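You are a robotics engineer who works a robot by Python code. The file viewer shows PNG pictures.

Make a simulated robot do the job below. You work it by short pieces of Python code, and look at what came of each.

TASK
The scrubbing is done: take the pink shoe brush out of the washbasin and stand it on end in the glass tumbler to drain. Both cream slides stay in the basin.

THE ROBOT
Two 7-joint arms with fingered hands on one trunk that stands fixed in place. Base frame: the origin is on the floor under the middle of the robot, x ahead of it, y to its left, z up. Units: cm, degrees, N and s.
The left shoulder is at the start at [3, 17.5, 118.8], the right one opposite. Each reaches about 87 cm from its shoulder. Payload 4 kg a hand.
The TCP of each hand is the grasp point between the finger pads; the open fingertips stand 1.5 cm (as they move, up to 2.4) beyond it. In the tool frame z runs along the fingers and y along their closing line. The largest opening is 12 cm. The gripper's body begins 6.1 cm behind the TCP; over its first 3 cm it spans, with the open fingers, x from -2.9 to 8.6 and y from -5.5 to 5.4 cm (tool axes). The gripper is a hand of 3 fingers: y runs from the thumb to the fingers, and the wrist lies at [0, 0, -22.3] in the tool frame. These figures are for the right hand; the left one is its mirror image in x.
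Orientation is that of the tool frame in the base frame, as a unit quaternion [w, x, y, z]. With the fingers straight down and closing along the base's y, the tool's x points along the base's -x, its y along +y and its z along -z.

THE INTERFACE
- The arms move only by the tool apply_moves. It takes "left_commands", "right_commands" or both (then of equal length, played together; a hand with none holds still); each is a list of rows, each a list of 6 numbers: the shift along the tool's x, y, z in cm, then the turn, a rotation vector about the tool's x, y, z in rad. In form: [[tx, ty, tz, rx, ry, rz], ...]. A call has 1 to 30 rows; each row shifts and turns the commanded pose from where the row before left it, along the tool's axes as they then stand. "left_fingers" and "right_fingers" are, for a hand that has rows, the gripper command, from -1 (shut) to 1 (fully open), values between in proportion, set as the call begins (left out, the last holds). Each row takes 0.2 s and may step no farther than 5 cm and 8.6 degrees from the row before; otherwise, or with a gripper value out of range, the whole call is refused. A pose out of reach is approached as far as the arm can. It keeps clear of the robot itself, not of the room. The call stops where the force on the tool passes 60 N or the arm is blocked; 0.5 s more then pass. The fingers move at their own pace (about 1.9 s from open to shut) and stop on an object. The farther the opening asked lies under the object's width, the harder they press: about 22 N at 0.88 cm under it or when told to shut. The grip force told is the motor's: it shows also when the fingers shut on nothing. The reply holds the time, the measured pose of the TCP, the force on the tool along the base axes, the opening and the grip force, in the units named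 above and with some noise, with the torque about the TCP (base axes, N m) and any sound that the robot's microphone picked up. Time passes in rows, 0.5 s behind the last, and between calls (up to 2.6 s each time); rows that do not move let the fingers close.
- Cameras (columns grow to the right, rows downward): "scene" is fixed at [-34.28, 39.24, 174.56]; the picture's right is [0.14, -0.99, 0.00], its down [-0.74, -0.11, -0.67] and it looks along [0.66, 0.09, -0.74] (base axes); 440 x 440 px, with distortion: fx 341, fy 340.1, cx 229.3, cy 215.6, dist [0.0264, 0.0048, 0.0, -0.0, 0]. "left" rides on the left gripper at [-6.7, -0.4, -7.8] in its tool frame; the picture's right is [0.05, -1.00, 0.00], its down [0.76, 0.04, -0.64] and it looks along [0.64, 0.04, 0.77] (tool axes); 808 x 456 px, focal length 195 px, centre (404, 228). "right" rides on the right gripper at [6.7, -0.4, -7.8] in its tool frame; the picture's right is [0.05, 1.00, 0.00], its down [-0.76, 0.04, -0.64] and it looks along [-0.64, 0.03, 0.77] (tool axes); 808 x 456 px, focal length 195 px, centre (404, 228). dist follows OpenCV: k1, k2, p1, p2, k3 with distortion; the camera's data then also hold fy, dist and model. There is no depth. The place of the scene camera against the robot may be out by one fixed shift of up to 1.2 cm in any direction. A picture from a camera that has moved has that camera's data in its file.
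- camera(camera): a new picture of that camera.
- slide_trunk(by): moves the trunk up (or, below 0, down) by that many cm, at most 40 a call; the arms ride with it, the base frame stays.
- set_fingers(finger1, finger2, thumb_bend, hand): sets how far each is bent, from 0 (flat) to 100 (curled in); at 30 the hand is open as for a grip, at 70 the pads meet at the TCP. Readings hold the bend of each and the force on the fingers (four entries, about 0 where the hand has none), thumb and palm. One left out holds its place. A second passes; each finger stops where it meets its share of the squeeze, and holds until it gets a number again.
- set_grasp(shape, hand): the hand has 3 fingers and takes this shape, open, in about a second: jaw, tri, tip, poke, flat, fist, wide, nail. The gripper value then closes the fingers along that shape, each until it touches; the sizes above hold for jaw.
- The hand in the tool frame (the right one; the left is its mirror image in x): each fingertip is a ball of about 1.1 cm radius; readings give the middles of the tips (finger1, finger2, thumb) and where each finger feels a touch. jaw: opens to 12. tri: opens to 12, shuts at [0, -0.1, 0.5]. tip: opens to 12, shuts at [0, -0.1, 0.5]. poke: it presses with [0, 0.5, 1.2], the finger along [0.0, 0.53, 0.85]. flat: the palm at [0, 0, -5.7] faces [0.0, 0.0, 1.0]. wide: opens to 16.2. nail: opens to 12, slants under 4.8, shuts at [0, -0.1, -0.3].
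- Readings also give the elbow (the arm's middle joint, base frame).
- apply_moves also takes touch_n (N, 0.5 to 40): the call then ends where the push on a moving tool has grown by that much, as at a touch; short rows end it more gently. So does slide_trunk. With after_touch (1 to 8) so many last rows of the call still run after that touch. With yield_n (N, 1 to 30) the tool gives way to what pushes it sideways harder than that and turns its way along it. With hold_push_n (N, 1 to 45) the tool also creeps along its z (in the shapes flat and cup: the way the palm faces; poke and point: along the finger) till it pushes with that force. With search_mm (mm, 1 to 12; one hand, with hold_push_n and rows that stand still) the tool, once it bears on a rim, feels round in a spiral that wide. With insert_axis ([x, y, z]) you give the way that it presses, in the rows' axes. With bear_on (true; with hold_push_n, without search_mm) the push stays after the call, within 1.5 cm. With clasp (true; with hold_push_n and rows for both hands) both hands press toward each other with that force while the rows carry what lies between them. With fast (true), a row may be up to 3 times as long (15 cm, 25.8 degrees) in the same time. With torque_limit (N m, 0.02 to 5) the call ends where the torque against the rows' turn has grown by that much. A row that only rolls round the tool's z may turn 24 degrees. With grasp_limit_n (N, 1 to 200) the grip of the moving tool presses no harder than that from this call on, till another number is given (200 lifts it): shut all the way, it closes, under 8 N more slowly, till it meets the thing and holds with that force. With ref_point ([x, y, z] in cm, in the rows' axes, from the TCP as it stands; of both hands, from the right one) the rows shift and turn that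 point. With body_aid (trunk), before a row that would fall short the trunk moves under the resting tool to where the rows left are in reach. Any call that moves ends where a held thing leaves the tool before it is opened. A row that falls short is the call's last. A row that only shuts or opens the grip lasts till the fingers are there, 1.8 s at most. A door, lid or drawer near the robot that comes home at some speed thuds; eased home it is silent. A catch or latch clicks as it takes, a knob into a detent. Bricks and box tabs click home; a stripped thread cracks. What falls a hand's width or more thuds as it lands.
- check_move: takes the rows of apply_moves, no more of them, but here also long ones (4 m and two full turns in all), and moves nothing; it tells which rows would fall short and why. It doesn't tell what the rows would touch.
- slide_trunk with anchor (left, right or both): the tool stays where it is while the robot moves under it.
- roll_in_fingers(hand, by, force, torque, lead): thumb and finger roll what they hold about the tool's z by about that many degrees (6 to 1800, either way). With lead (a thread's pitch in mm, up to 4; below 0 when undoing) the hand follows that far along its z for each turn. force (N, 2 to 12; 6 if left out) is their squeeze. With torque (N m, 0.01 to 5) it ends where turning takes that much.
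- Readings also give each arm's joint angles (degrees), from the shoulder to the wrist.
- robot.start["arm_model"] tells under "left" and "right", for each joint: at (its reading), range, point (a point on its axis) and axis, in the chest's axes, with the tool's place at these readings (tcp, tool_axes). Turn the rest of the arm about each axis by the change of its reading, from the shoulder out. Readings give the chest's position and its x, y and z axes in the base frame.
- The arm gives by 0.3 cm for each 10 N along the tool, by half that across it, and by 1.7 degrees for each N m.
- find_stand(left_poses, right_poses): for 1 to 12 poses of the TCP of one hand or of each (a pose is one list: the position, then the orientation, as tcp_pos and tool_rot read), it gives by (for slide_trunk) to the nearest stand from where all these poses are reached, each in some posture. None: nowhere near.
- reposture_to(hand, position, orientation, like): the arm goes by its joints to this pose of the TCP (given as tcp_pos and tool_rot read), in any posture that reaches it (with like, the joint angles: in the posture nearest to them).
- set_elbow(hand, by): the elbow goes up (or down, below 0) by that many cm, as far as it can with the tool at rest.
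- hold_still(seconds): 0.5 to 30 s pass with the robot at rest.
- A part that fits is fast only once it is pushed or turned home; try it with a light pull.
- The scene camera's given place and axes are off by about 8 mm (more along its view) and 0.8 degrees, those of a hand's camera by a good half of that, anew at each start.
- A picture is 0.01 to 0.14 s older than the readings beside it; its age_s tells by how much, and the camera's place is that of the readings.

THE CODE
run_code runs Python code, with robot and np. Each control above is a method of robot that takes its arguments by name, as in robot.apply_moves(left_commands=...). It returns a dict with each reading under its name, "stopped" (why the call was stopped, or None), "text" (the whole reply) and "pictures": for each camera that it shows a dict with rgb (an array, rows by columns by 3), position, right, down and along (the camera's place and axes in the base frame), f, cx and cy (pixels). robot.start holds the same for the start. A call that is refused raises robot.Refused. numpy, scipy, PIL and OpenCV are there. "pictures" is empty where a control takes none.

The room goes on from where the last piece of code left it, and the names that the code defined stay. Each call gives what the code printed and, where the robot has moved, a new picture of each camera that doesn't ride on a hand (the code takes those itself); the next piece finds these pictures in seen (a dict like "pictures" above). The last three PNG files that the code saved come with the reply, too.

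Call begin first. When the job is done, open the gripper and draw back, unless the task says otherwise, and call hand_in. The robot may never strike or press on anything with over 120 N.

Request:
begin()

```text
The code runs in /workdir/runs/start0.
clock: 0.0
left_tcp_pos: [28.96, 41.98, 109.24]
left_tool_rot: [0.0, -0.001, 1.0, 0.0]
left_force: [0.1, -0.2, -0.5]
left_torque: [-0.02, -0.03, -0.04]
left_gripper_width: 12.02
left_grasp_force: 0.0
left_shape: jaw
left_bend: [30.0, 30.0, 30.0]
left_finger forces: [0.0, 0.1, 0.0, 0.1, 0.0, 0.1]
left_fingertips: [[-1.49, 7.16, 0.49], [1.51, 7.04, 0.45], [0.03, -7.22, 0.3]]
left_joint angles: [26.0, 0.4, -9.8, 120.9, -21.6, 48.7, 67.1]
left_elbow: [6.34, 31.04, 149.46]
right_tcp_pos: [37.86, 1.11, 109.98]
right_tool_rot: [0.0, 0.0, 1.0, 0.0]
right_force: [0.3, -0.5, 0.8]
right_torque: [-0.03, 0.01, 0.01]
right_gripper_width: 12.0
right_grasp_force: 0.0
right_shape: jaw
right_bend: [30.0, 30.0, 30.0]
right_finger forces: [0.0, 0.1, 0.0, 0.0, 0.0, 0.0]
right_fingertips: [[1.5, 7.01, 0.47], [-1.54, 6.97, 0.53], [0.01, -7.24, 0.31]]
right_joint angles: [-41.6, 28.8, -11.2, 112.1, -15.1, 51.1, -48.1]
right_elbow: [17.74, -15.57, 148.86]
trunk travel left (down, up): [-25.0, 29.0]
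chest position: [-0.02, 0.06, 118.82]
chest axes: [[1.0, 0.0, -0.0003], [0.0, 1.0, -0.0001], [0.0003, 0.0001, 1.0]]
at 0 s; pictures: scene
```

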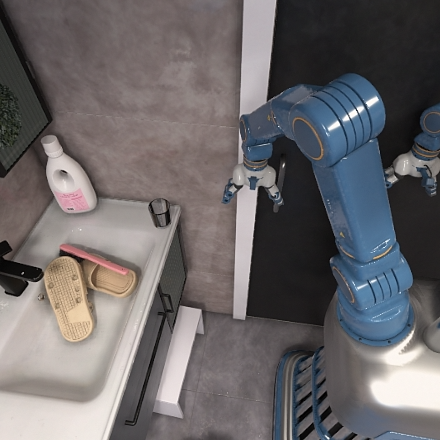

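```python
from PIL import Image
import cv2, json
print(robot.start.keys())
print(robot.start['arm_model'])
p=robot.start['pictures']['scene']
print({k:v for k,v in p.items() if k!='rgb'})
im=Image.fromarray(p['rgb']).crop((0,120,220,440)).resize((880,1280),Image.BICUBIC); im.save('a.png')
l=robot.camera(camera='left')
print(l['text'])
pl=l['pictures']['left']; print({k:v for k,v in pl.items() if k!='rgb'})
Image.fromarray(pl['rgb']).save('l.png')
r=robot.camera(camera='right')
Image.fromarray(r['pictures']['right']['rgb']).save('r.png')
```

```text
dict_keys(['stopped', 'text', 'clock', 'left_tcp_pos', 'left_tool_rot', 'left_force', 'left_torque', 'left_gripper_width', 'left_grasp_force', 'left_shape', 'left_bend', 'left_finger forces', 'left_fingertips', 'left_joint angles', 'left_elbow', 'right_tcp_pos', 'right_tool_rot', 'right_force', 'right_torque', 'right_gripper_width', 'right_grasp_force', 'right_shape', 'right_bend', 'right_finger forces', 'right_fingertips', 'right_joint angles', 'right_elbow', 'trunk travel left (down, up)', 'chest position', 'chest axes', 'pictures', 'arm_model'])
{'left': {'at': [26.05, 0.43, -9.83, 120.9, -21.63, 48.67, 67.09], 'range': [[-129.0, 129.0], [-84.0, 118.0], [-147.0, 147.0], [2.0, 147.0], [-164.0, 164.0], [-115.0, 115.0], [-172.0, 172.0]], 'point': [[2.97, 12.01, -15.01], [2.97, 17.49, 0.02], [3.03, 20.95, 9.39], [6.1, 30.98, 30.5], [14.42, 35.94, 26.52], [28.88, 42.05, 12.73], [28.88, 42.05, 5.73]], 'axis': [[-0.0002, 0.3428, 0.9394], [-0.4391, 0.844, -0.3081], [-0.0066, -0.346, -0.9382], [-0.586, 0.7616, -0.2767], [-0.6919, -0.2926, 0.6601], [-0.3894, 0.9211, 0.0001], [-0.0004, -0.0003, 1.0]], 'slides': [False, False, False, False, False, False, False], 'tcp': [28.89, 42.06, -9.52], 'tool_axes': [[-1.0, 0.0, -0.0004], [0.0, 1.0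, 0.0003], [0.0004, 0.0003, -1.0]]}, 'right': {'at': [-41.58, 28.78, -11.22, 112.14, -15.06, 51.13, -48.11], 'range': [[-129.0, 129.0], [-84.0, 118.0], [-147.0, 147.0], [2.0, 147.0], [-164.0, 164.0], [-115.0, 115.0], [-172.0, 172.0]], 'point': [[2.97, -12.02, -15.01], [2.97, -17.51, 0.02], [6.56, -17.51, 9.33], [17.73, -15.5, 30.0], [25.67, -9.63, 26.54], [37.79, 1.23, 13.43], [37.79, 1.23, 6.43]], 'axis': [[0.0002, 0.343, -0.9394], [-0.6637, 0.7027, 0.2564], [0.3599, -0.0005, 0.933], [-0.5234, 0.8277, 0.2023], [0.5798, 0.5199, -0.6273], [-0.6677, 0.7444, -0.0001], [0.0003, 0.0001, -1.0]], 'slides': [False, False, False, False, False, False, False], 'tcp': [37.79, 1.23, -8.83], 'tool_axes': [[-1.0, 0.0, -0.0003], [0.0, 1.0, 0.0001], [0.0003, 0.0001, -1.0]]}}
{'position': array([-34.28,  39.24, 174.56]), 'right': array([ 0.142 , -0.9899,  0.    ]), 'down': array([-0.7373, -0.1058, -0.6672]), 'along': array([ 0.6604,  0.0947, -0.7449]), 'f': 341.0, 'cx': 229.3, 'cy': 215.6, 'fy': 340.1, 'dist': array([ 0.0264,  0.0048,  0.    , -0.    ,  0.    ]), 'model': 'radial', 'age_s': 0.039}
taken
{'position': array([ 35.62,  41.69, 116.83]), 'right': array([-5.420e-02, -9.985e-01,  4.000e-04]), 'down': array([-0.7637,  0.0418,  0.6443]), 'along': array([-0.6433,  0.0346, -0.7648]), 'f': 195.1, 'cx': 404.0, 'cy': 228.0, 'age_s': 0.056}
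at 0 s; pictures: a.png, l.png, r.png
```

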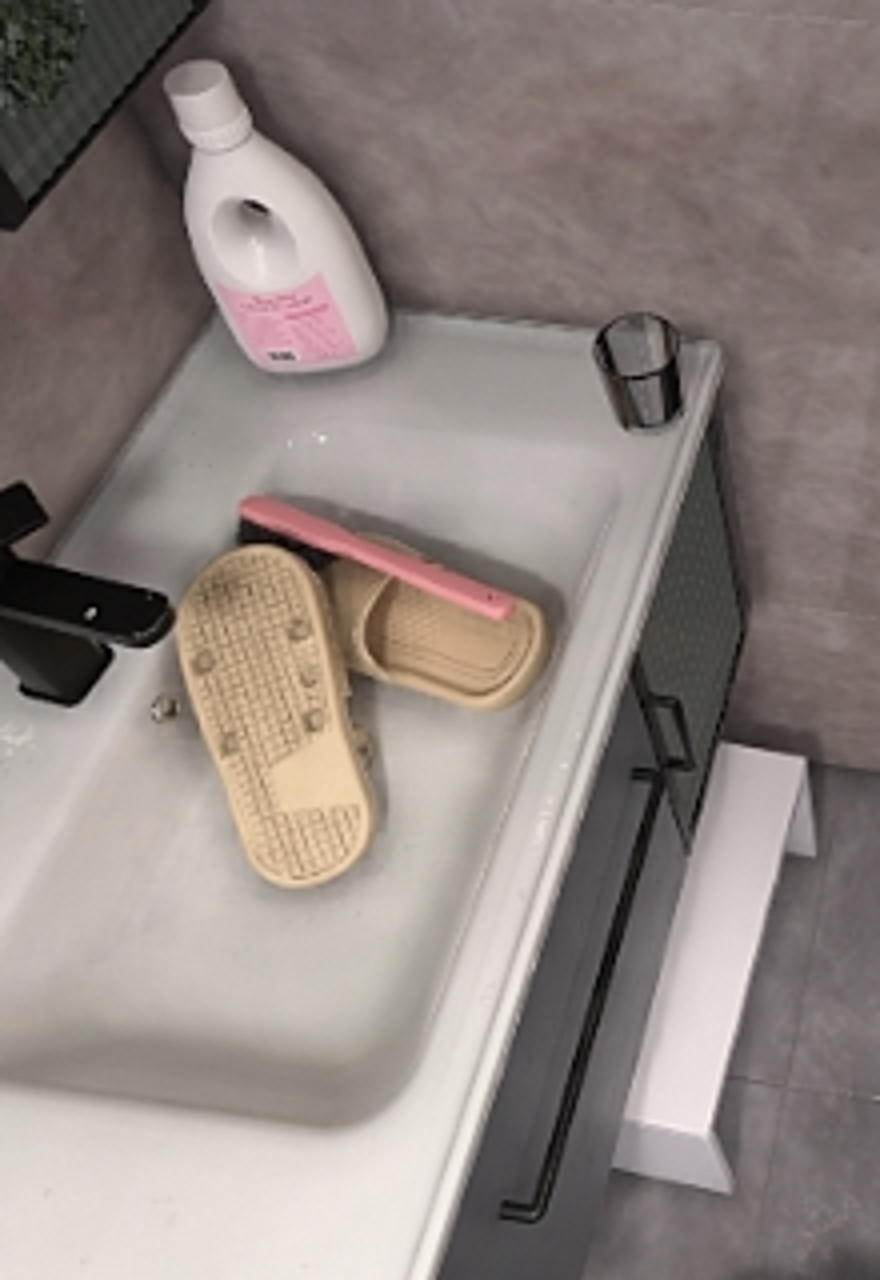

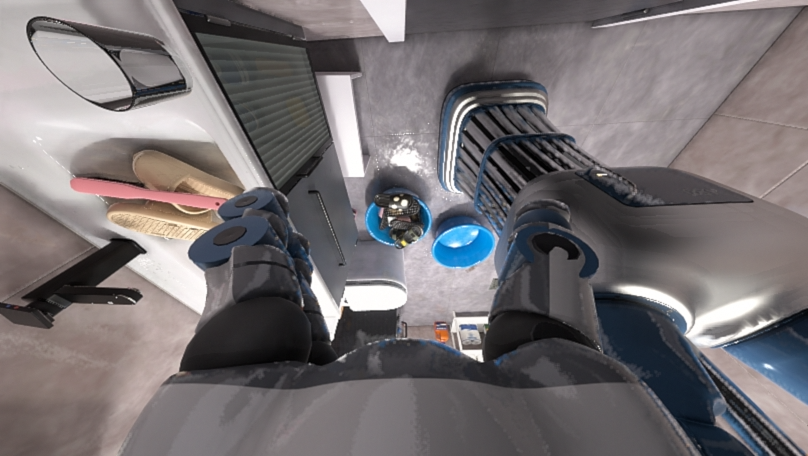

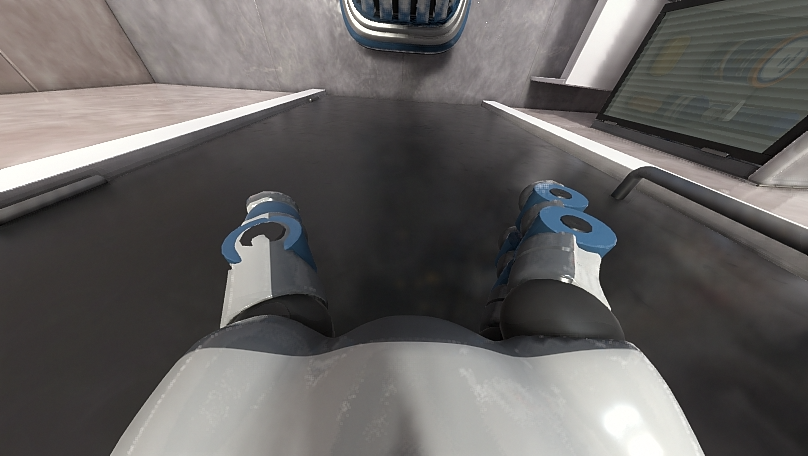

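```python
from scipy.spatial.transform import Rotation as R
np.set_printoptions(precision=2,suppress=True,linewidth=150)
def ray(p,u,v):
    if 'dist' in p:
        K=np.array([[p['f'],0,p['cx']],[0,p.get('fy',p['f']),p['cy']],[0,0,1.]])
        x,y=cv2.undistortPoints(np.array([[[u,v]]],float),K,np.array(p['dist'],float))[0,0]
    else:
        x,y=(u-p['cx'])/p['f'],(v-p['cy'])/p['f']
    d=x*np.array(p['right'])+y*np.array(p['down'])+np.array(p['along'])
    return np.array(p['position'],float),d/np.linalg.norm(d)
def proj(p,X):
    d=np.array(X,float)-p['position']
    x,y,z=d@p['right'],d@p['down'],d@p['along']
    x/=z;y/=z
    if 'dist' in p:
        r2=x*x+y*y;k=1+p['dist'][0]*r2+p['dist'][1]*r2*r2;x*=k;y*=k
    return np.array([p['cx']+p['f']*x,p['cy']+p.get('fy',p['f'])*y])
def tri(*obs):
    A=np.zeros((3,3));b=np.zeros(3);rs=[]
    for p,u,v in obs:
        o,d=ray(p,u,v);M=np.eye(3)-np.outer(d,d);A+=M;b+=M@o;rs.append((o,M))
    X=np.linalg.solve(A,b)
    return X,np.array([np.linalg.norm(M@(X-o)) for o,M in rs])
def onz(p,u,v,z):
    o,d=ray(p,u,v);return o+d*(z-o[2])/d[2]
def ony(p,u,v,y):
    o,d=ray(p,u,v);return o+d*(y-o[1])/d[1]
def onx(p,u,v,x):
    o,d=ray(p,u,v);return o+d*(x-o[0])/d[0]
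S0=p;L0=pl
print('rim',tri((S0,159.5,206.3),(L0,80,63)))
print('bot',tri((S0,162.5,222),(L0,175,70)))
print('head',tri((S0,60.5,246),(L0,72,184)))
print('handle',tri((S0,128,271.8),(L0,225,204)))
print('tap tip',tri((S0,42,274),(L0,140,245)))
Image.fromarray(L0['rgb']).crop((0,0,330,340)).resize((1155,1190),Image.BICUBIC).save('a.png')
Image.fromarray(S0['rgb']).resize((1320,1320),Image.BICUBIC).save('b.png')
```

```text
rim (array([37.66, 72.18, 93.46]), array([0.68, 0.68]))
bot (array([37.16, 71.73, 85.6 ]), array([1.3, 1.3]))
head (array([ 22.92, 101.61,  85.87]), array([0.73, 0.73]))
handle (array([17.13, 77.38, 85.51]), array([0.47, 0.47]))
tap tip (array([10.28, 99.3 , 88.76]), array([1.4, 1.4]))
at 0 s; pictures: a.png, b.png
```

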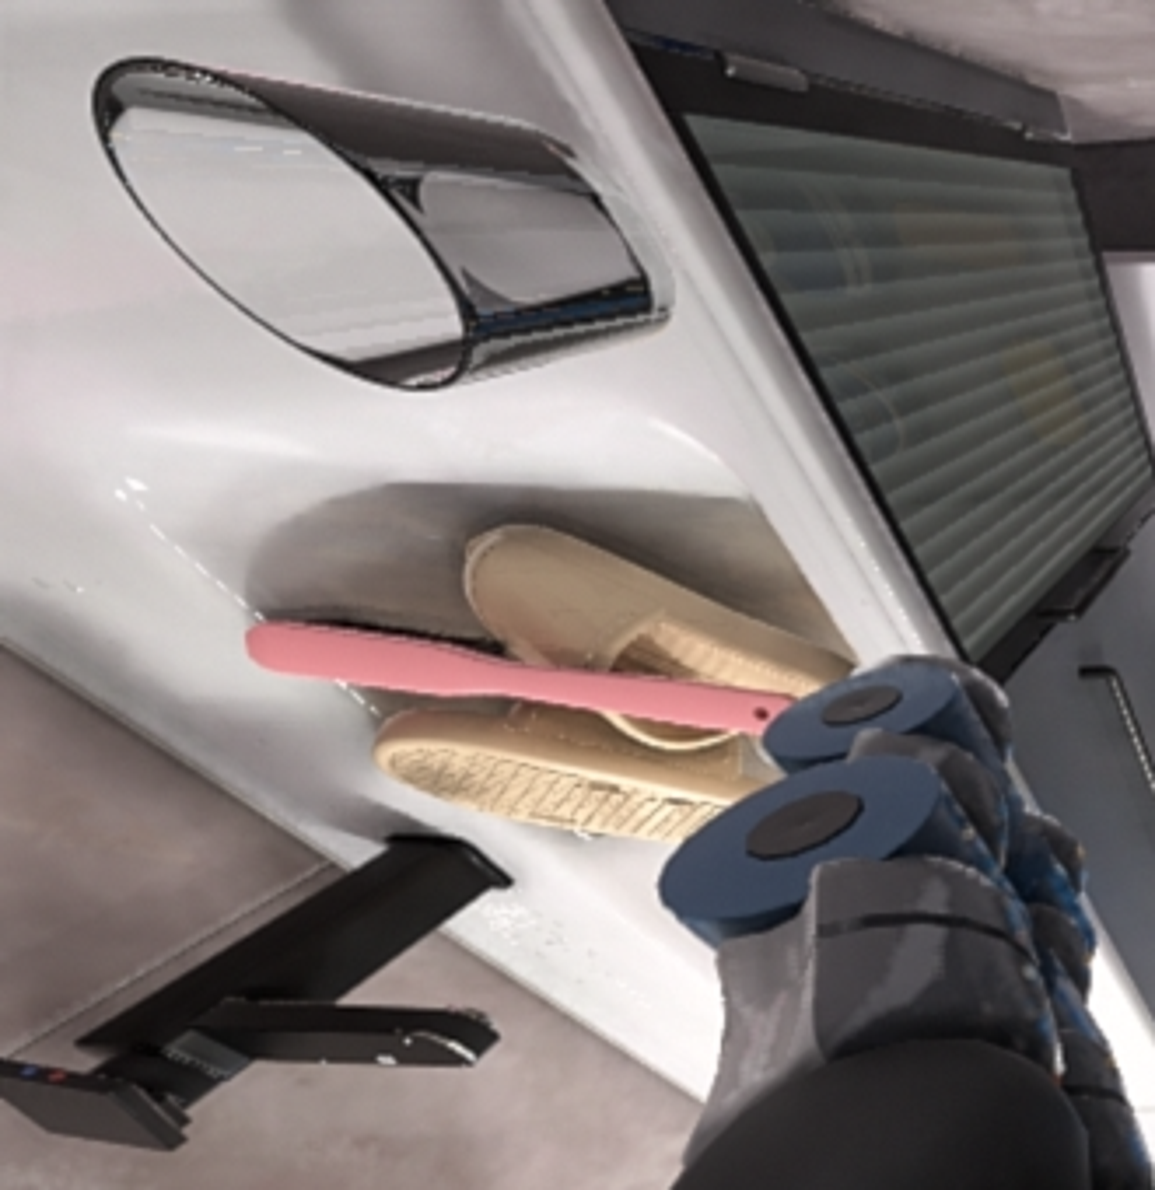

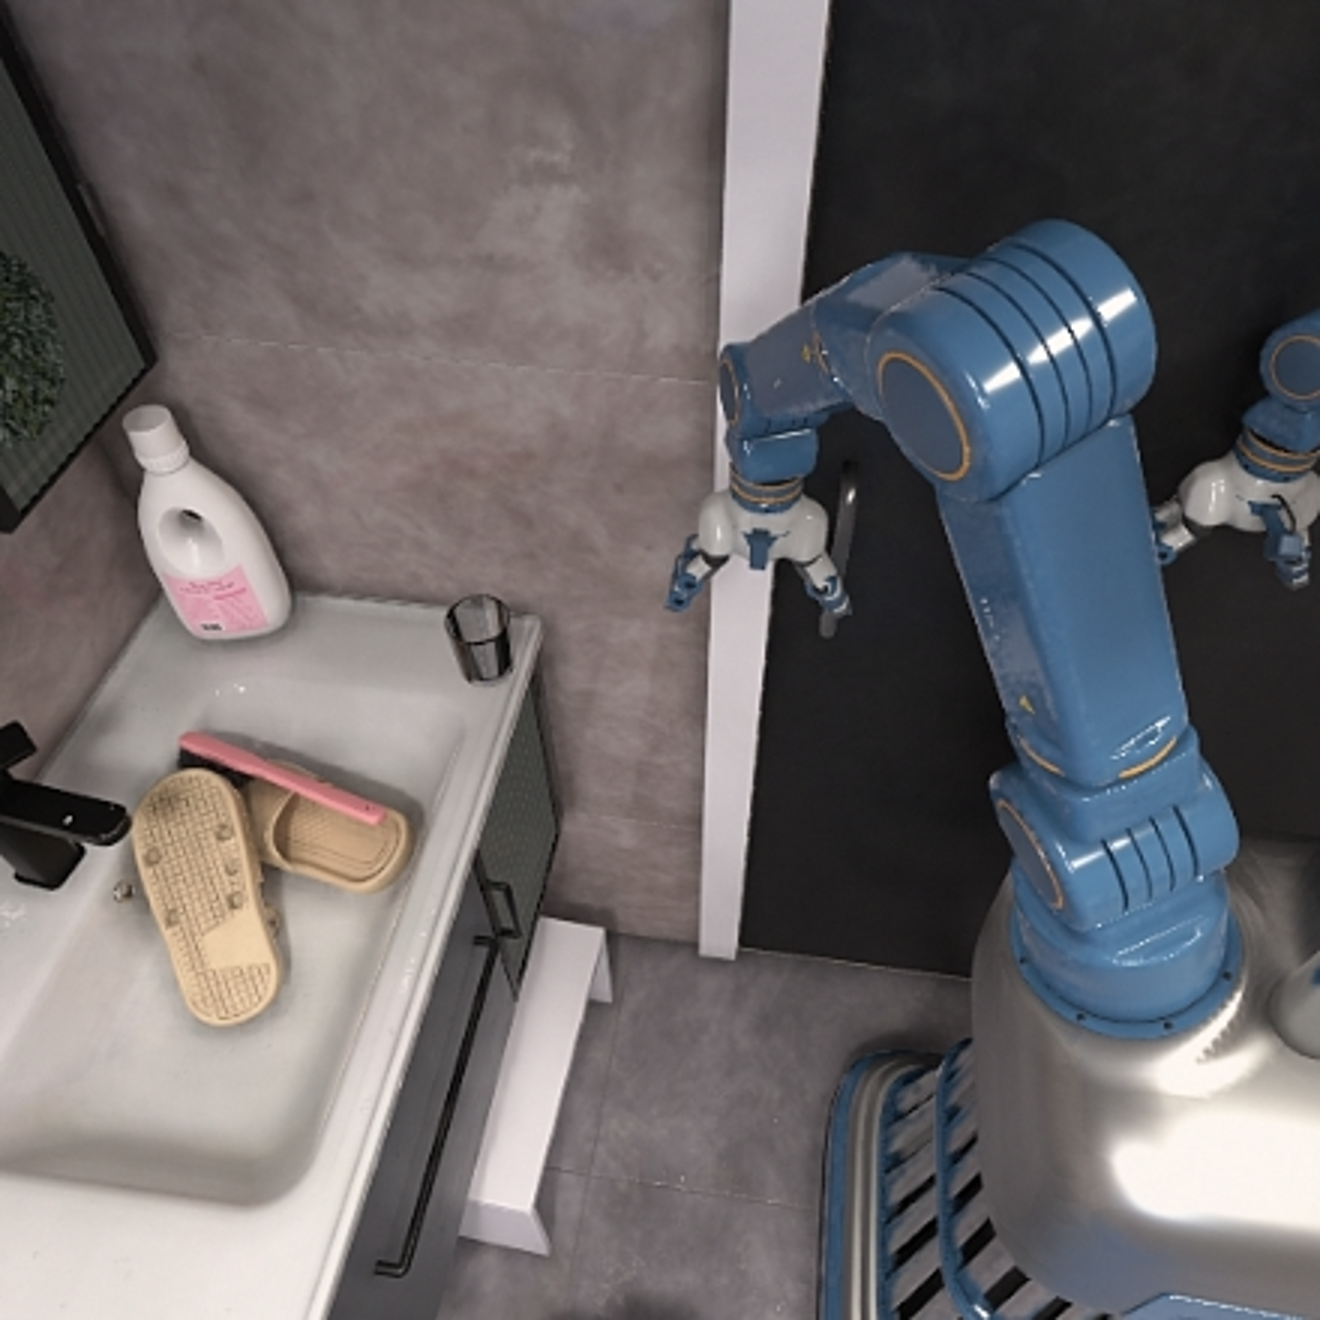

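```python
print('wall/floor',onz(S0,215,312,0),onz(S0,280,321,0))
print('counter corners',onz(S0,180,205.5,85),onz(S0,100,198,85),onz(S0,55,198,85),onz(S0,12,260,85),onz(S0,108,435,85))
for x in (42,46): print('cab corner',onx(S0,52,120,x))
print('spout',tri((S0,42,274),(L0,140,296)))
print('lever',tri((S0,9,248),(L0,50,325)))
def rotq(q): return R.from_quat([q[1],q[2],q[3],q[0]])
def quat(r):
    q=r.as_quat(); return [q[3],q[0],q[1],q[2]]
last=[robot.start]
def pose(d=None):
    d=d or last[0]
    return np.array(d['left_tcp_pos'],float),rotq(d['left_tool_rot'])
def rows_to(P0,R0,P1,R1,step=3.0,ang=6.0,n=None):
    dr=(R0.inv()*R1).as_rotvec()
    if n is None: n=int(max(1,np.ceil(np.linalg.norm(P1-P0)/step),np.ceil(np.degrees(np.linalg.norm(dr))/ang)))
    rows=[]
    for i in range(n):
        Ri=R0*R.from_rotvec(dr*i/n)
        rows.append([float(a) for a in list(Ri.inv().apply((P1-P0)/n))+list(dr/n)])
    return rows
def brief(d):
    P,Rr=pose(d)
    print('stopped',d['stopped'],'| pos',P,'z',Rr.apply([0,0,1]),'x',Rr.apply([1,0,0]),'| F',d['left_force'],'T',d['left_torque'],'w',d['left_gripper_width'],'g',d['left_grasp_force'],'| q',d['left_joint angles'],'elb',d['left_elbow'])
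def go(P1,R1=None,step=3.0,ang=6.0,check=False,**kw):
    P0,R0=pose()
    R1=R0 if R1 is None else R1
    rows=rows_to(P0,R0,np.array(P1,float),R1,step,ang)
    if check:
        print(robot.check_move(left_commands=rows[:30])['text']); return
    for i in range(0,len(rows),30):
        d=robot.apply_moves(left_commands=rows[i:i+30],**kw); last[0]=d
        if d['stopped']: break
    brief(d); return d
def Rtool(az,al):
    # fingers tilted al degrees from straight down toward azimuth az; camera on the upper/far side
    b=np.array([np.cos(np.radians(az)),np.sin(np.radians(az)),0]);u=np.array([0,0,1.]);a=np.radians(al)
    z=np.sin(a)*b-np.cos(a)*u; x=-(np.cos(a)*b+np.sin(a)*u)
    return R.from_matrix(np.c_[x,np.cross(z,x),z])
def snap(name=None):
    d=robot.camera(camera='left');p=d['pictures']['left']
    if name: Image.fromarray(p['rgb']).resize((1616,912),Image.BICUBIC).save(name)
    return p
go([24,70,108],Rtool(77,40),check=True)
```

```text
wall/floor [49.1 59.1  0. ] [48.99 23.69  0.  ]
counter corners [47.46 68.99 85.  ] [46.99 98.99 85.  ] [ 44.64 115.17  85.  ] [ 17.   115.17  85.  ] [-23.39  67.92  85.  ]
cab corner [ 42.   100.26 120.74]
cab corner [ 46.   103.45 117.92]
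spout (array([ 5.73, 93.18, 97.85]), array([1.03, 1.03]))
lever (array([  7.84, 100.09, 104.16]), array([1.51, 1.51]))
every row is in reach
left fingertips at the last pose, as now bent (base frame): [[17.5, 73.1, 108.6], [16.9, 70.9, 106.7], [31.1, 68.6, 107.8]]
at 0 s; pictures: scene
```

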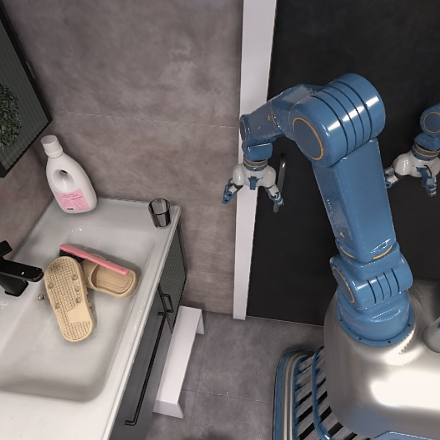

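```python
d=go([24,70,108],Rtool(77,40))
L1=snap('l.png');print({k:v for k,v in L1.items() if k!='rgb'})
```

```text
stopped None | pos [ 24.29  70.   107.85] z [ 0.14  0.63 -0.77] x [-0.17 -0.75 -0.64] | F [0.4, 1.8, 0.2] T [0.02, -0.01, -0.01] w 12.02 g 0.1 | q [17.9, 18.1, -53.0, 109.2, -50.3, 2.5, 152.9] elb [13.75, 33.94, 145.86]
{'position': array([ 24.62,  70.05, 118.11]), 'right': array([ 0.96, -0.27, -0.03]), 'down': array([-0.27, -0.96,  0.  ]), 'along': array([-0.03,  0.01, -1.  ]), 'f': 195.1, 'cx': 404.0, 'cy': 228.0, 'age_s': 0.054}
at 4 s; pictures: scene, l.png
```

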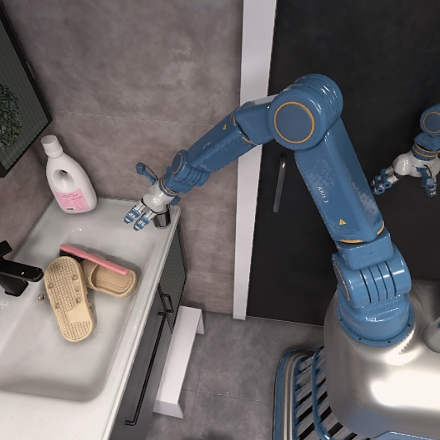

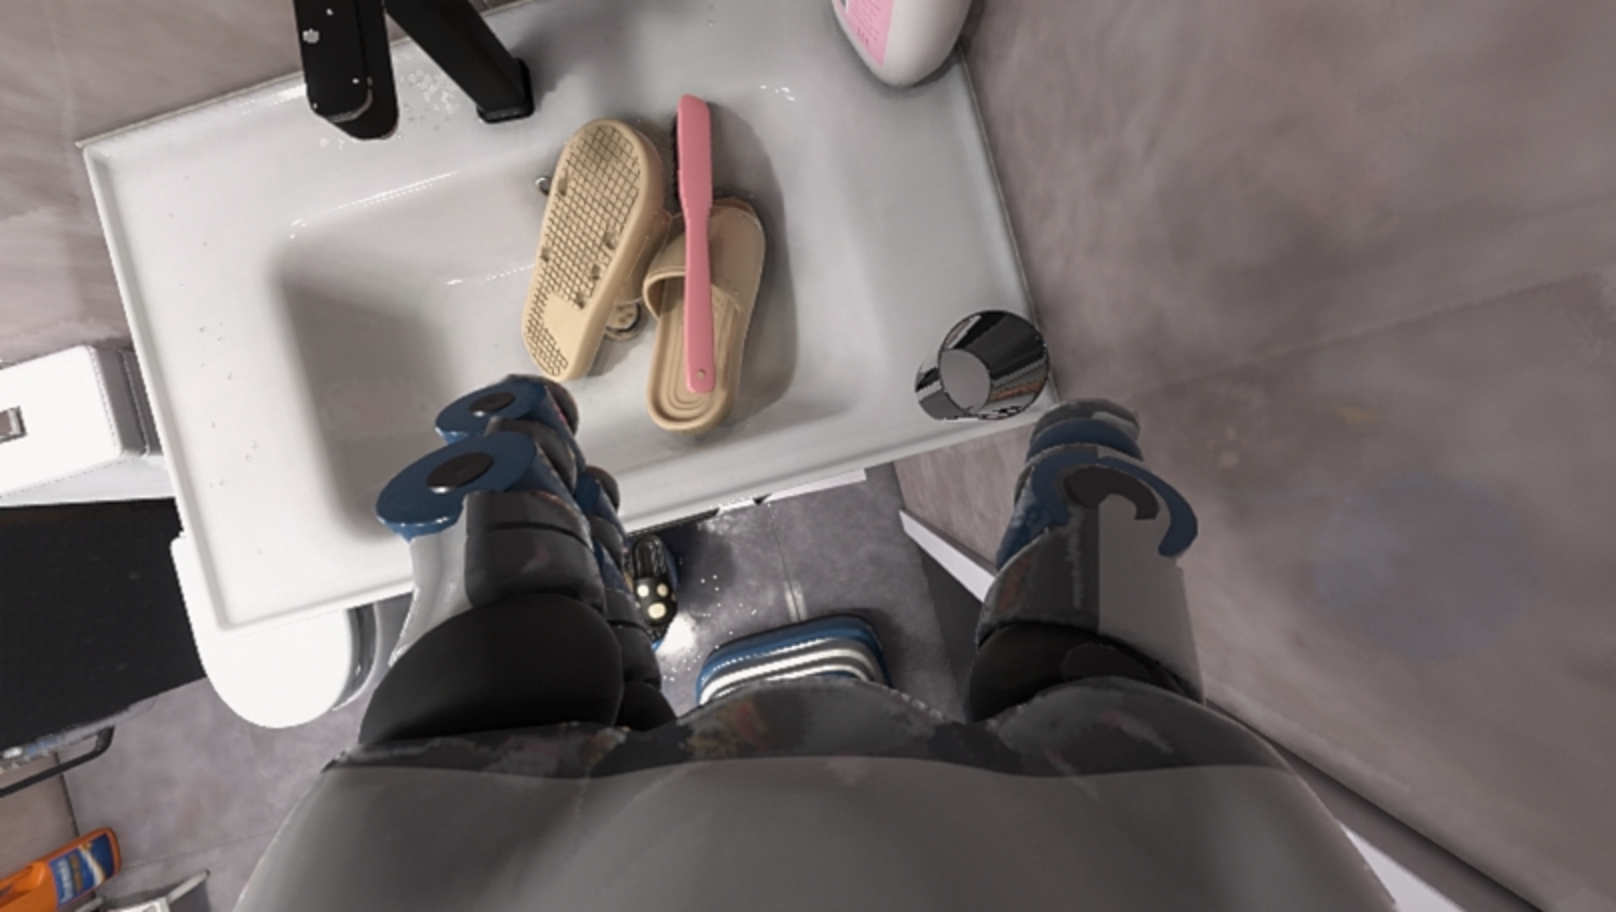

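```python
d=go([30,69,104],Rtool(77,40)); robot.hold_still(seconds=0.5)
L2=snap('l2.png')
d=go([17,76,99],Rtool(77,40)); robot.hold_still(seconds=0.5)
L3=snap('l3.png')
```

```text
stopped None | pos [ 29.87  69.15 104.21] z [ 0.14  0.63 -0.77] x [-0.17 -0.75 -0.64] | F [0.0, -0.3, 0.3] T [0.01, -0.02, 0.02] w 12.02 g 0.1 | q [13.0, 30.0, -56.1, 105.7, -43.7, -0.1, 157.1] elb [20.29, 33.57, 142.62]
stopped None | pos [16.87 76.07 98.93] z [ 0.15  0.62 -0.77] x [-0.18 -0.75 -0.64] | F [-0.8, -0.5, -0.6] T [0.0, 0.02, -0.01] w 12.02 g 0.1 | q [48.3, 30.2, -37.0, 101.9, -51.7, -12.8, 150.5] elb [14.46, 41.6, 139.24]
at 7 s; pictures: scene, l2.png, l3.png
```

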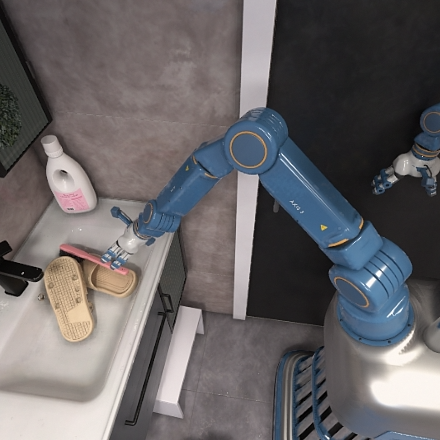

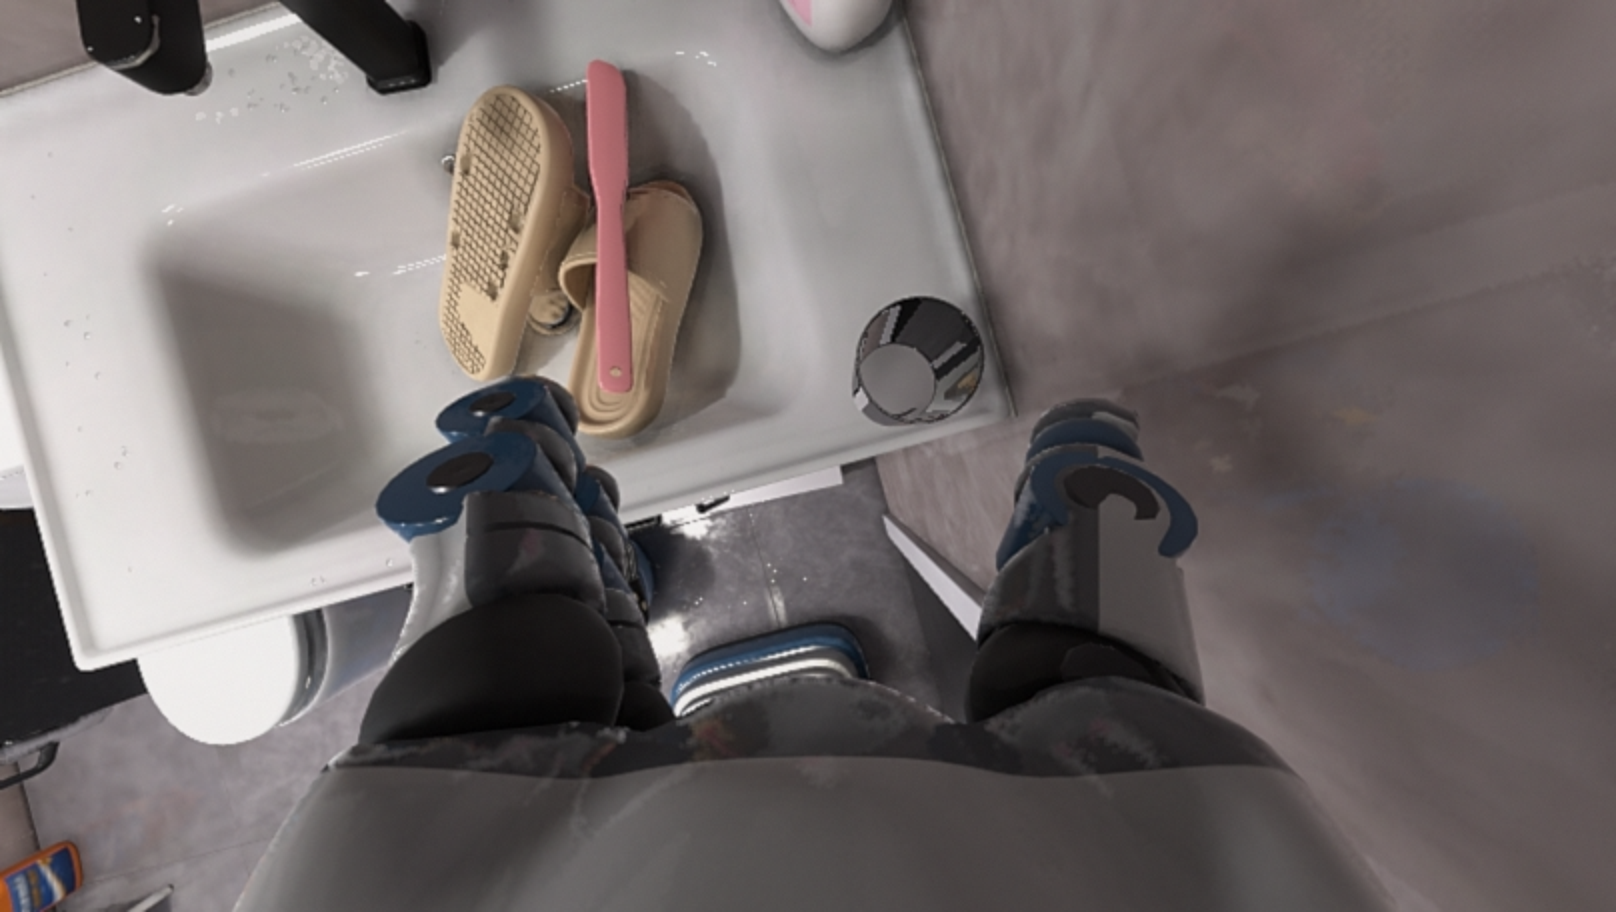

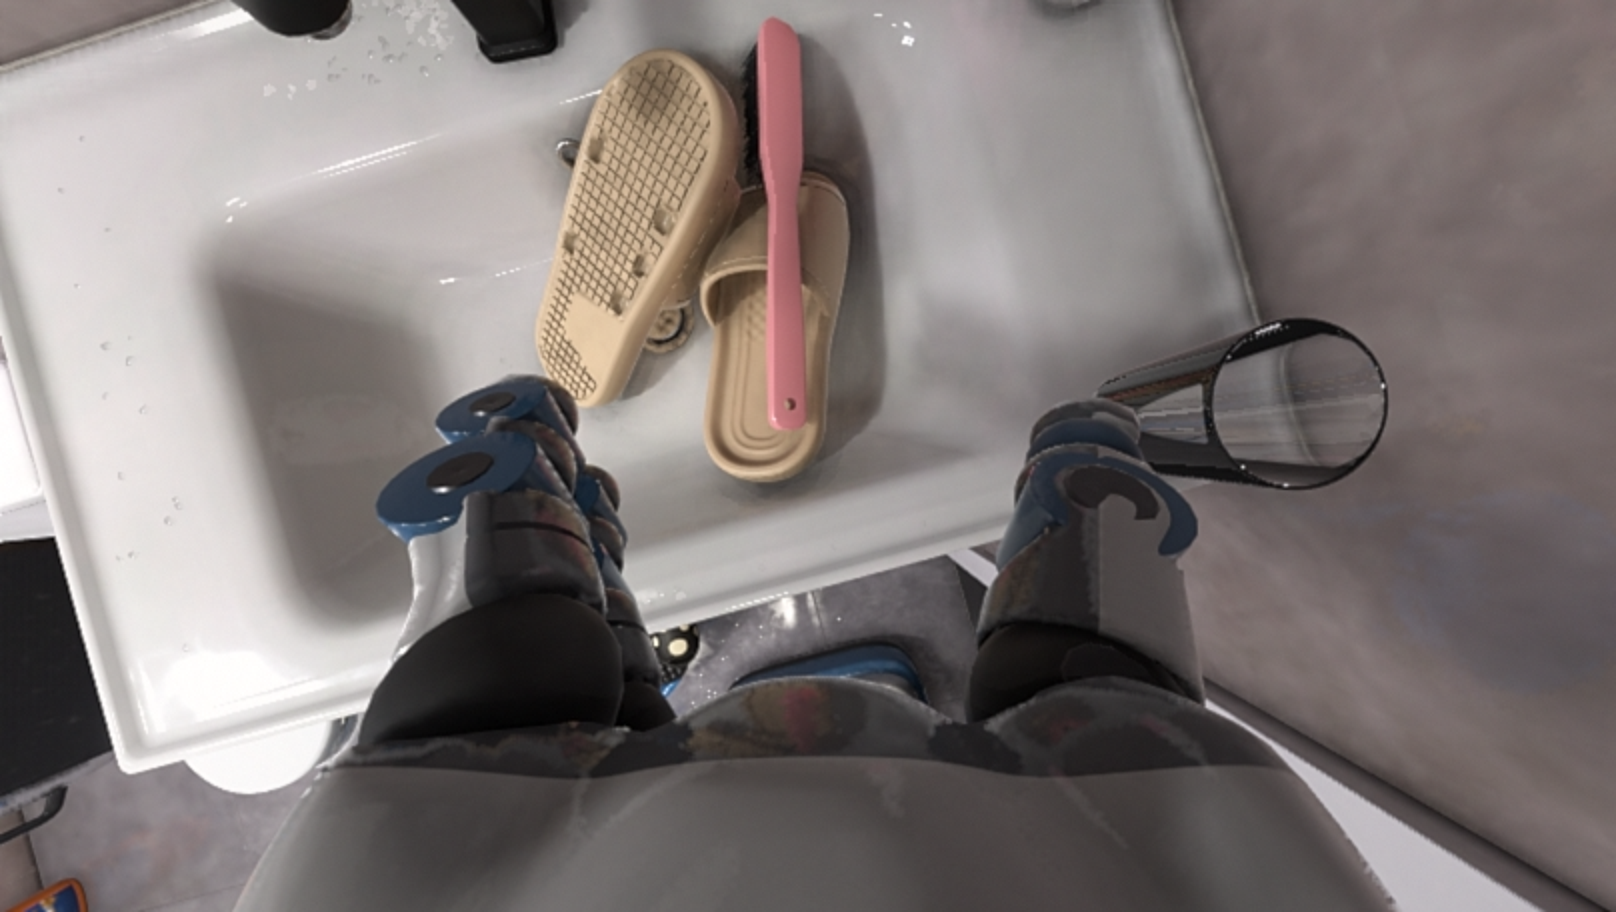

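```python
def h(p,u,v): return (p,u/2-0.25,v/2-0.25)
print('hole',tri(h(L1,702,373),h(L2,615,372),h(L3,790,404)))
print('hole+L0',tri(h(L1,702,373),h(L2,615,372),h(L3,790,404),(L0,762/3.5-.4,713/3.5-.4)))
print('hend',tri(h(L1,701,391),h(L2,616,391),h(L3,788,428)))
print('tip',tri(h(L1,690,95),h(L2,599,60),h(L3,776,17)))
print('tip+L0',tri(h(L1,690,95),h(L2,599,60),h(L3,776,17),(L0,247/3.5,643/3.5)))
print('neck',tri(h(L1,697,222),h(L2,610,205),h(L3,783,200)))
print('rim',tri(h(L1,994,364),h(L2,921,359),h(L3,1298,404)))
print('inner bottom',tri(h(L1,965,378),h(L2,897,381)))
print('heel',tri(h(L1,680,432),h(L2,610,437),h(L3,765,482)))
print('strap edge',tri(h(L1,685,268),h(L2,596,259),h(L3,767,261)))
print('drain',tri(h(L1,622,318),h(L2,550,308),h(L3,668,325)))
print('counter corner',tri(h(L1,222,630),h(L2,82,670),h(L3,127,772)))
print('counter corner R',tri(h(L1,1058,403),h(L2,1013,417)))
print('tap foot',tri(h(L1,484,122),h(L2,383,94),h(L3,495,62)))
def crop(p,box,s,name):
    im=Image.fromarray(p['rgb']).crop(box); im.resize((im.width*s,im.height*s),Image.BICUBIC).save(name)
crop(L3,(330,0,450,250),5,'a.png'); crop(L2,(410,130,510,230),9,'b.png'); crop(S0,(40,230,150,310),10,'c.png')
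```

```text
hole (array([16.3 , 79.77, 84.28]), array([0.16, 0.09, 0.08]))
hole+L0 (array([16.3 , 79.83, 84.06]), array([0.12, 0.16, 0.1 , 0.15]))
hend (array([15.74, 78.4 , 83.85]), array([0.11, 0.02, 0.09]))
tip (array([ 21.87, 102.55,  85.28]), array([0.12, 0.08, 0.05]))
tip+L0 (array([ 21.91, 103.42,  84.44]), array([0.02, 0.34, 0.08, 0.28]))
neck (array([19.39, 92.55, 84.2 ]), array([0.23, 0.1 , 0.16]))
rim (array([36.94, 72.8 , 92.21]), array([0.11, 0.05, 0.07]))
inner bottom (array([35.89, 72.51, 89.82]), array([0.21, 0.21]))
heel (array([12.84, 75.51, 81.82]), array([0.53, 0.35, 0.22]))
strap edge (array([17.33, 88.77, 84.52]), array([0.27, 0.25, 0.05]))
drain (array([ 7.66, 90.48, 76.08]), array([0.12, 0.2 , 0.14]))
counter corner (array([-29.07,  68.85,  86.35]), array([0.51, 0.52, 0.11]))
counter corner R (array([43.21, 68.65, 87.45]), array([0.5, 0.5]))
tap foot (array([  3.17, 107.52,  83.45]), array([0.17, 0.08, 0.13]))
at 7 s; pictures: a.png, b.png, c.png
```

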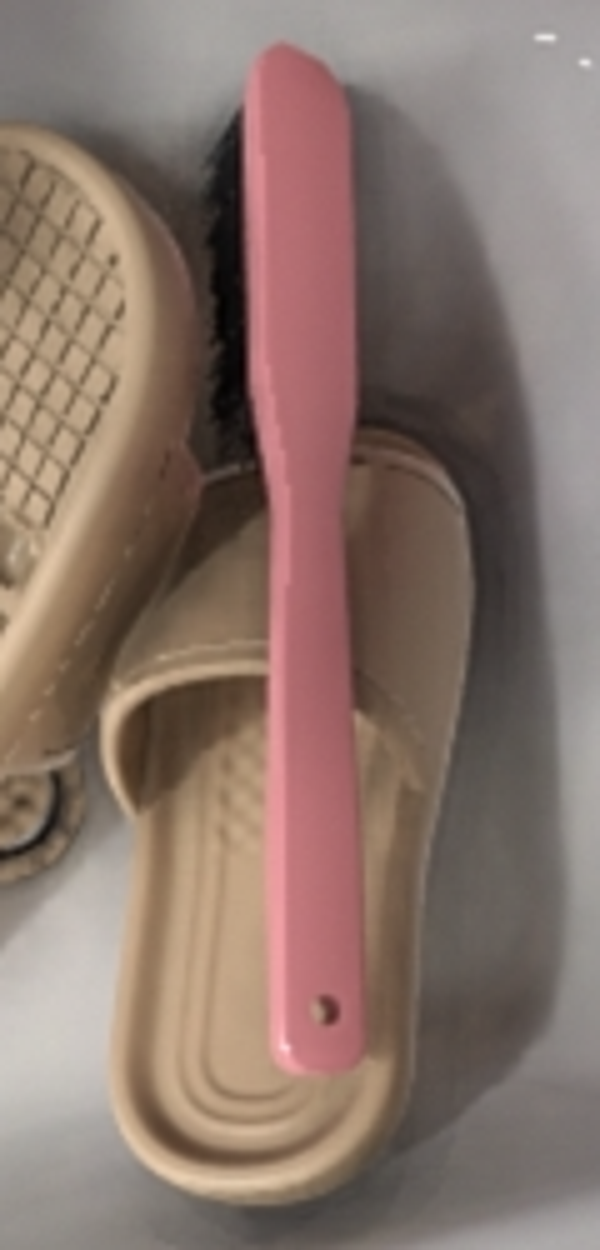

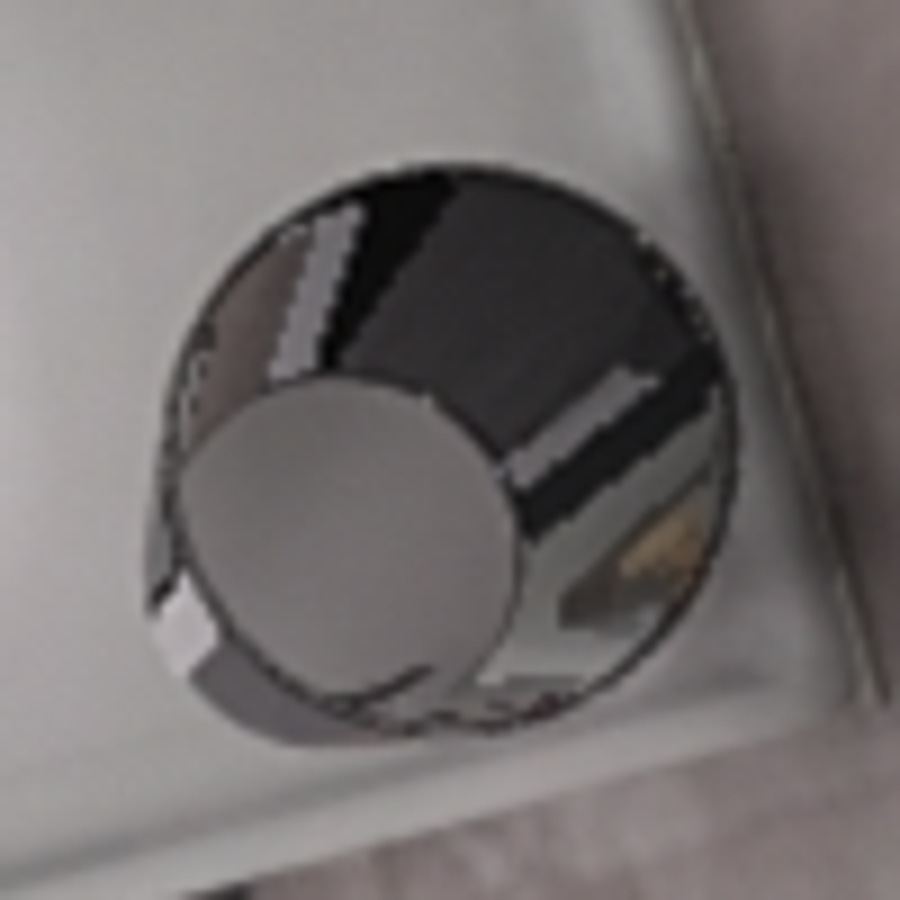

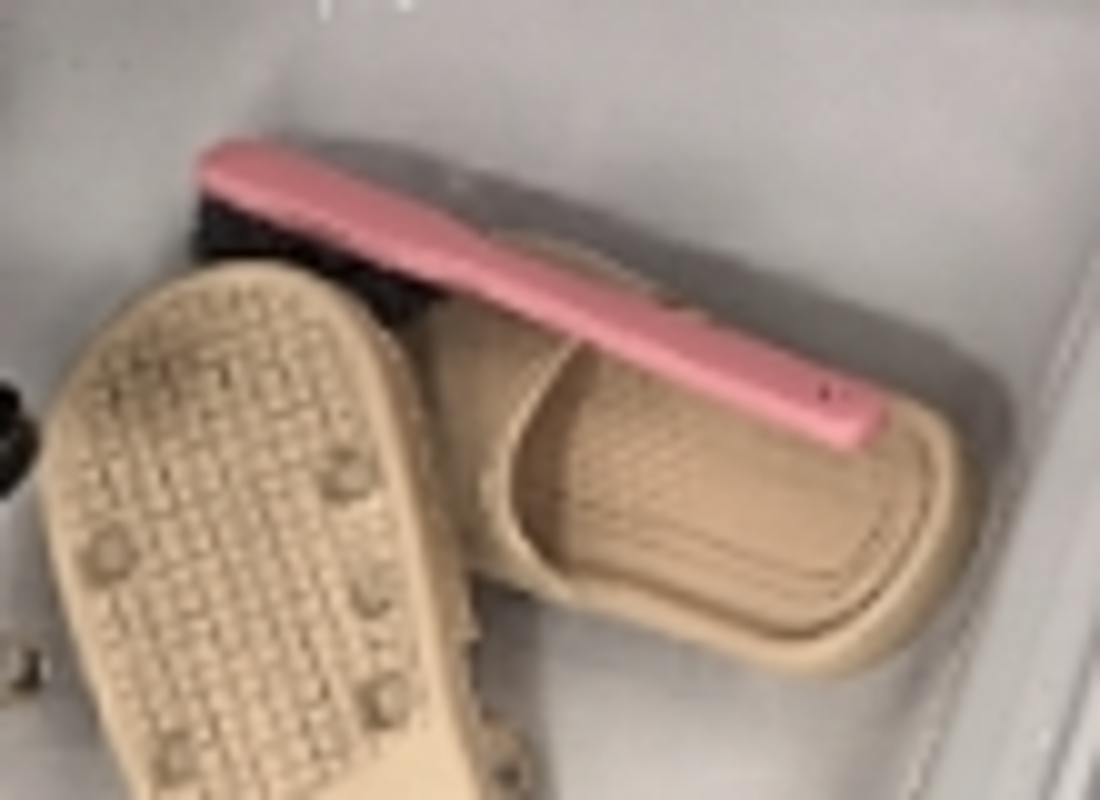

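```python
E=np.array([15.9,78.4,84.0]); T=np.array([21.9,103.2,84.6])
b=(T-E)/np.linalg.norm(T-E); u=np.array([0,0,1.]); r=np.cross(b,u); r/=np.linalg.norm(r); up=np.cross(r,b)
def Rgrasp(al,rho):
    a=np.radians(al);ro=np.radians(rho);n=np.cos(ro)*up+np.sin(ro)*r
    z=np.sin(a)*b-np.cos(a)*n;x=np.cos(a)*b+np.sin(a)*n
    return R.from_matrix(np.c_[x,np.cross(z,x),z])
for al in (8,12,15,20):
  for s in (4.5,6):
    G=E+s*b-0.5*u
    print(al,s,robot.find_stand(left_poses=[[float(a) for a in list(G)+quat(Rgrasp(al,24))]])['text'])
for az in (40,60,77):
    print(az,robot.find_stand(left_poses=[[36.9,72.8,z]+[float(a) for a in quat(Rtool(az,75))] for z in (104,118)])['text'])
```

```text
8 4.5 by: None
8 6 by: None
12 4.5 by: None
12 6 by: None
15 4.5 by: -10.0
15 6 by: None
20 4.5 by: -10.0
20 6 by: -10.0
40 by: 0.0
60 by: 0.0
77 by: 0.0
at 7 s; pictures: scene
```

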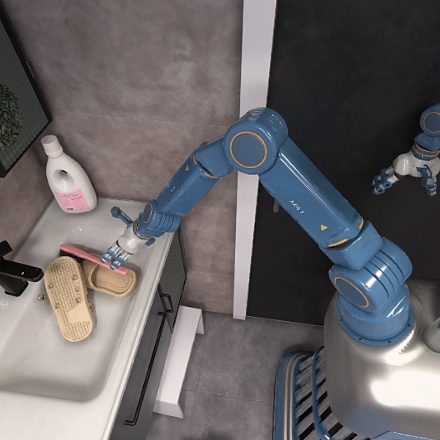

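```python
RG=Rgrasp(19,24)
Rz=lambda a:R.from_rotvec([0,0,np.radians(a)])
go([16,72,105],RG*Rz(-180))
go([16,72,105],RG*Rz(-90),ang=8)
go([16,72,105],RG,ang=8)
d=robot.slide_trunk(by=-11,anchor='left');last[0]=d;brief(d);print(d['chest position'],d['right_tcp_pos'])
L4=snap('l.png')
```

```text
stopped None | pos [ 15.94  71.78 104.87] z [-0.29  0.42 -0.86] x [-0.34 -0.88 -0.32] | F [0.1, -0.2, 0.2] T [-0.01, 0.01, 0.01] w 12.02 g 0.1 | q [54.4, 21.8, -12.9, 93.2, -49.0, 40.6, 132.7] elb [11.32, 40.3, 142.27]
stopped None | pos [ 16.17  72.09 105.08] z [-0.29  0.43 -0.85] x [-0.89  0.21  0.41] | F [1.4, 0.3, 0.8] T [-0.04, -0.03, -0.01] w 12.02 g 0.0 | q [62.3, 21.5, -2.4, 92.6, -53.9, 43.1, 45.1] elb [10.3, 40.62, 142.22]
stopped None | pos [ 15.89  71.99 104.94] z [-0.29  0.43 -0.86] x [0.35 0.88 0.32] | F [-0.3, -0.3, 0.7] T [0.04, 0.01, -0.01] w 12.02 g 0.1 | q [71.8, 21.6, 9.5, 93.0, -59.0, 45.7, -42.3] elb [8.35, 41.32, 141.56]
stopped None | pos [ 15.92  71.97 104.94] z [-0.29  0.43 -0.86] x [0.35 0.88 0.32] | F [0.1, -0.2, 0.2] T [0.0, -0.02, -0.01] w 12.02 g 0.0 | q [73.1, 12.6, 13.3, 86.4, -48.9, 56.9, -56.2] elb [6.83, 37.6, 134.11]
[0.04, -0.04, 107.8] [37.76, 1.24, 98.96]
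at 17 s; pictures: scene, l.png
```

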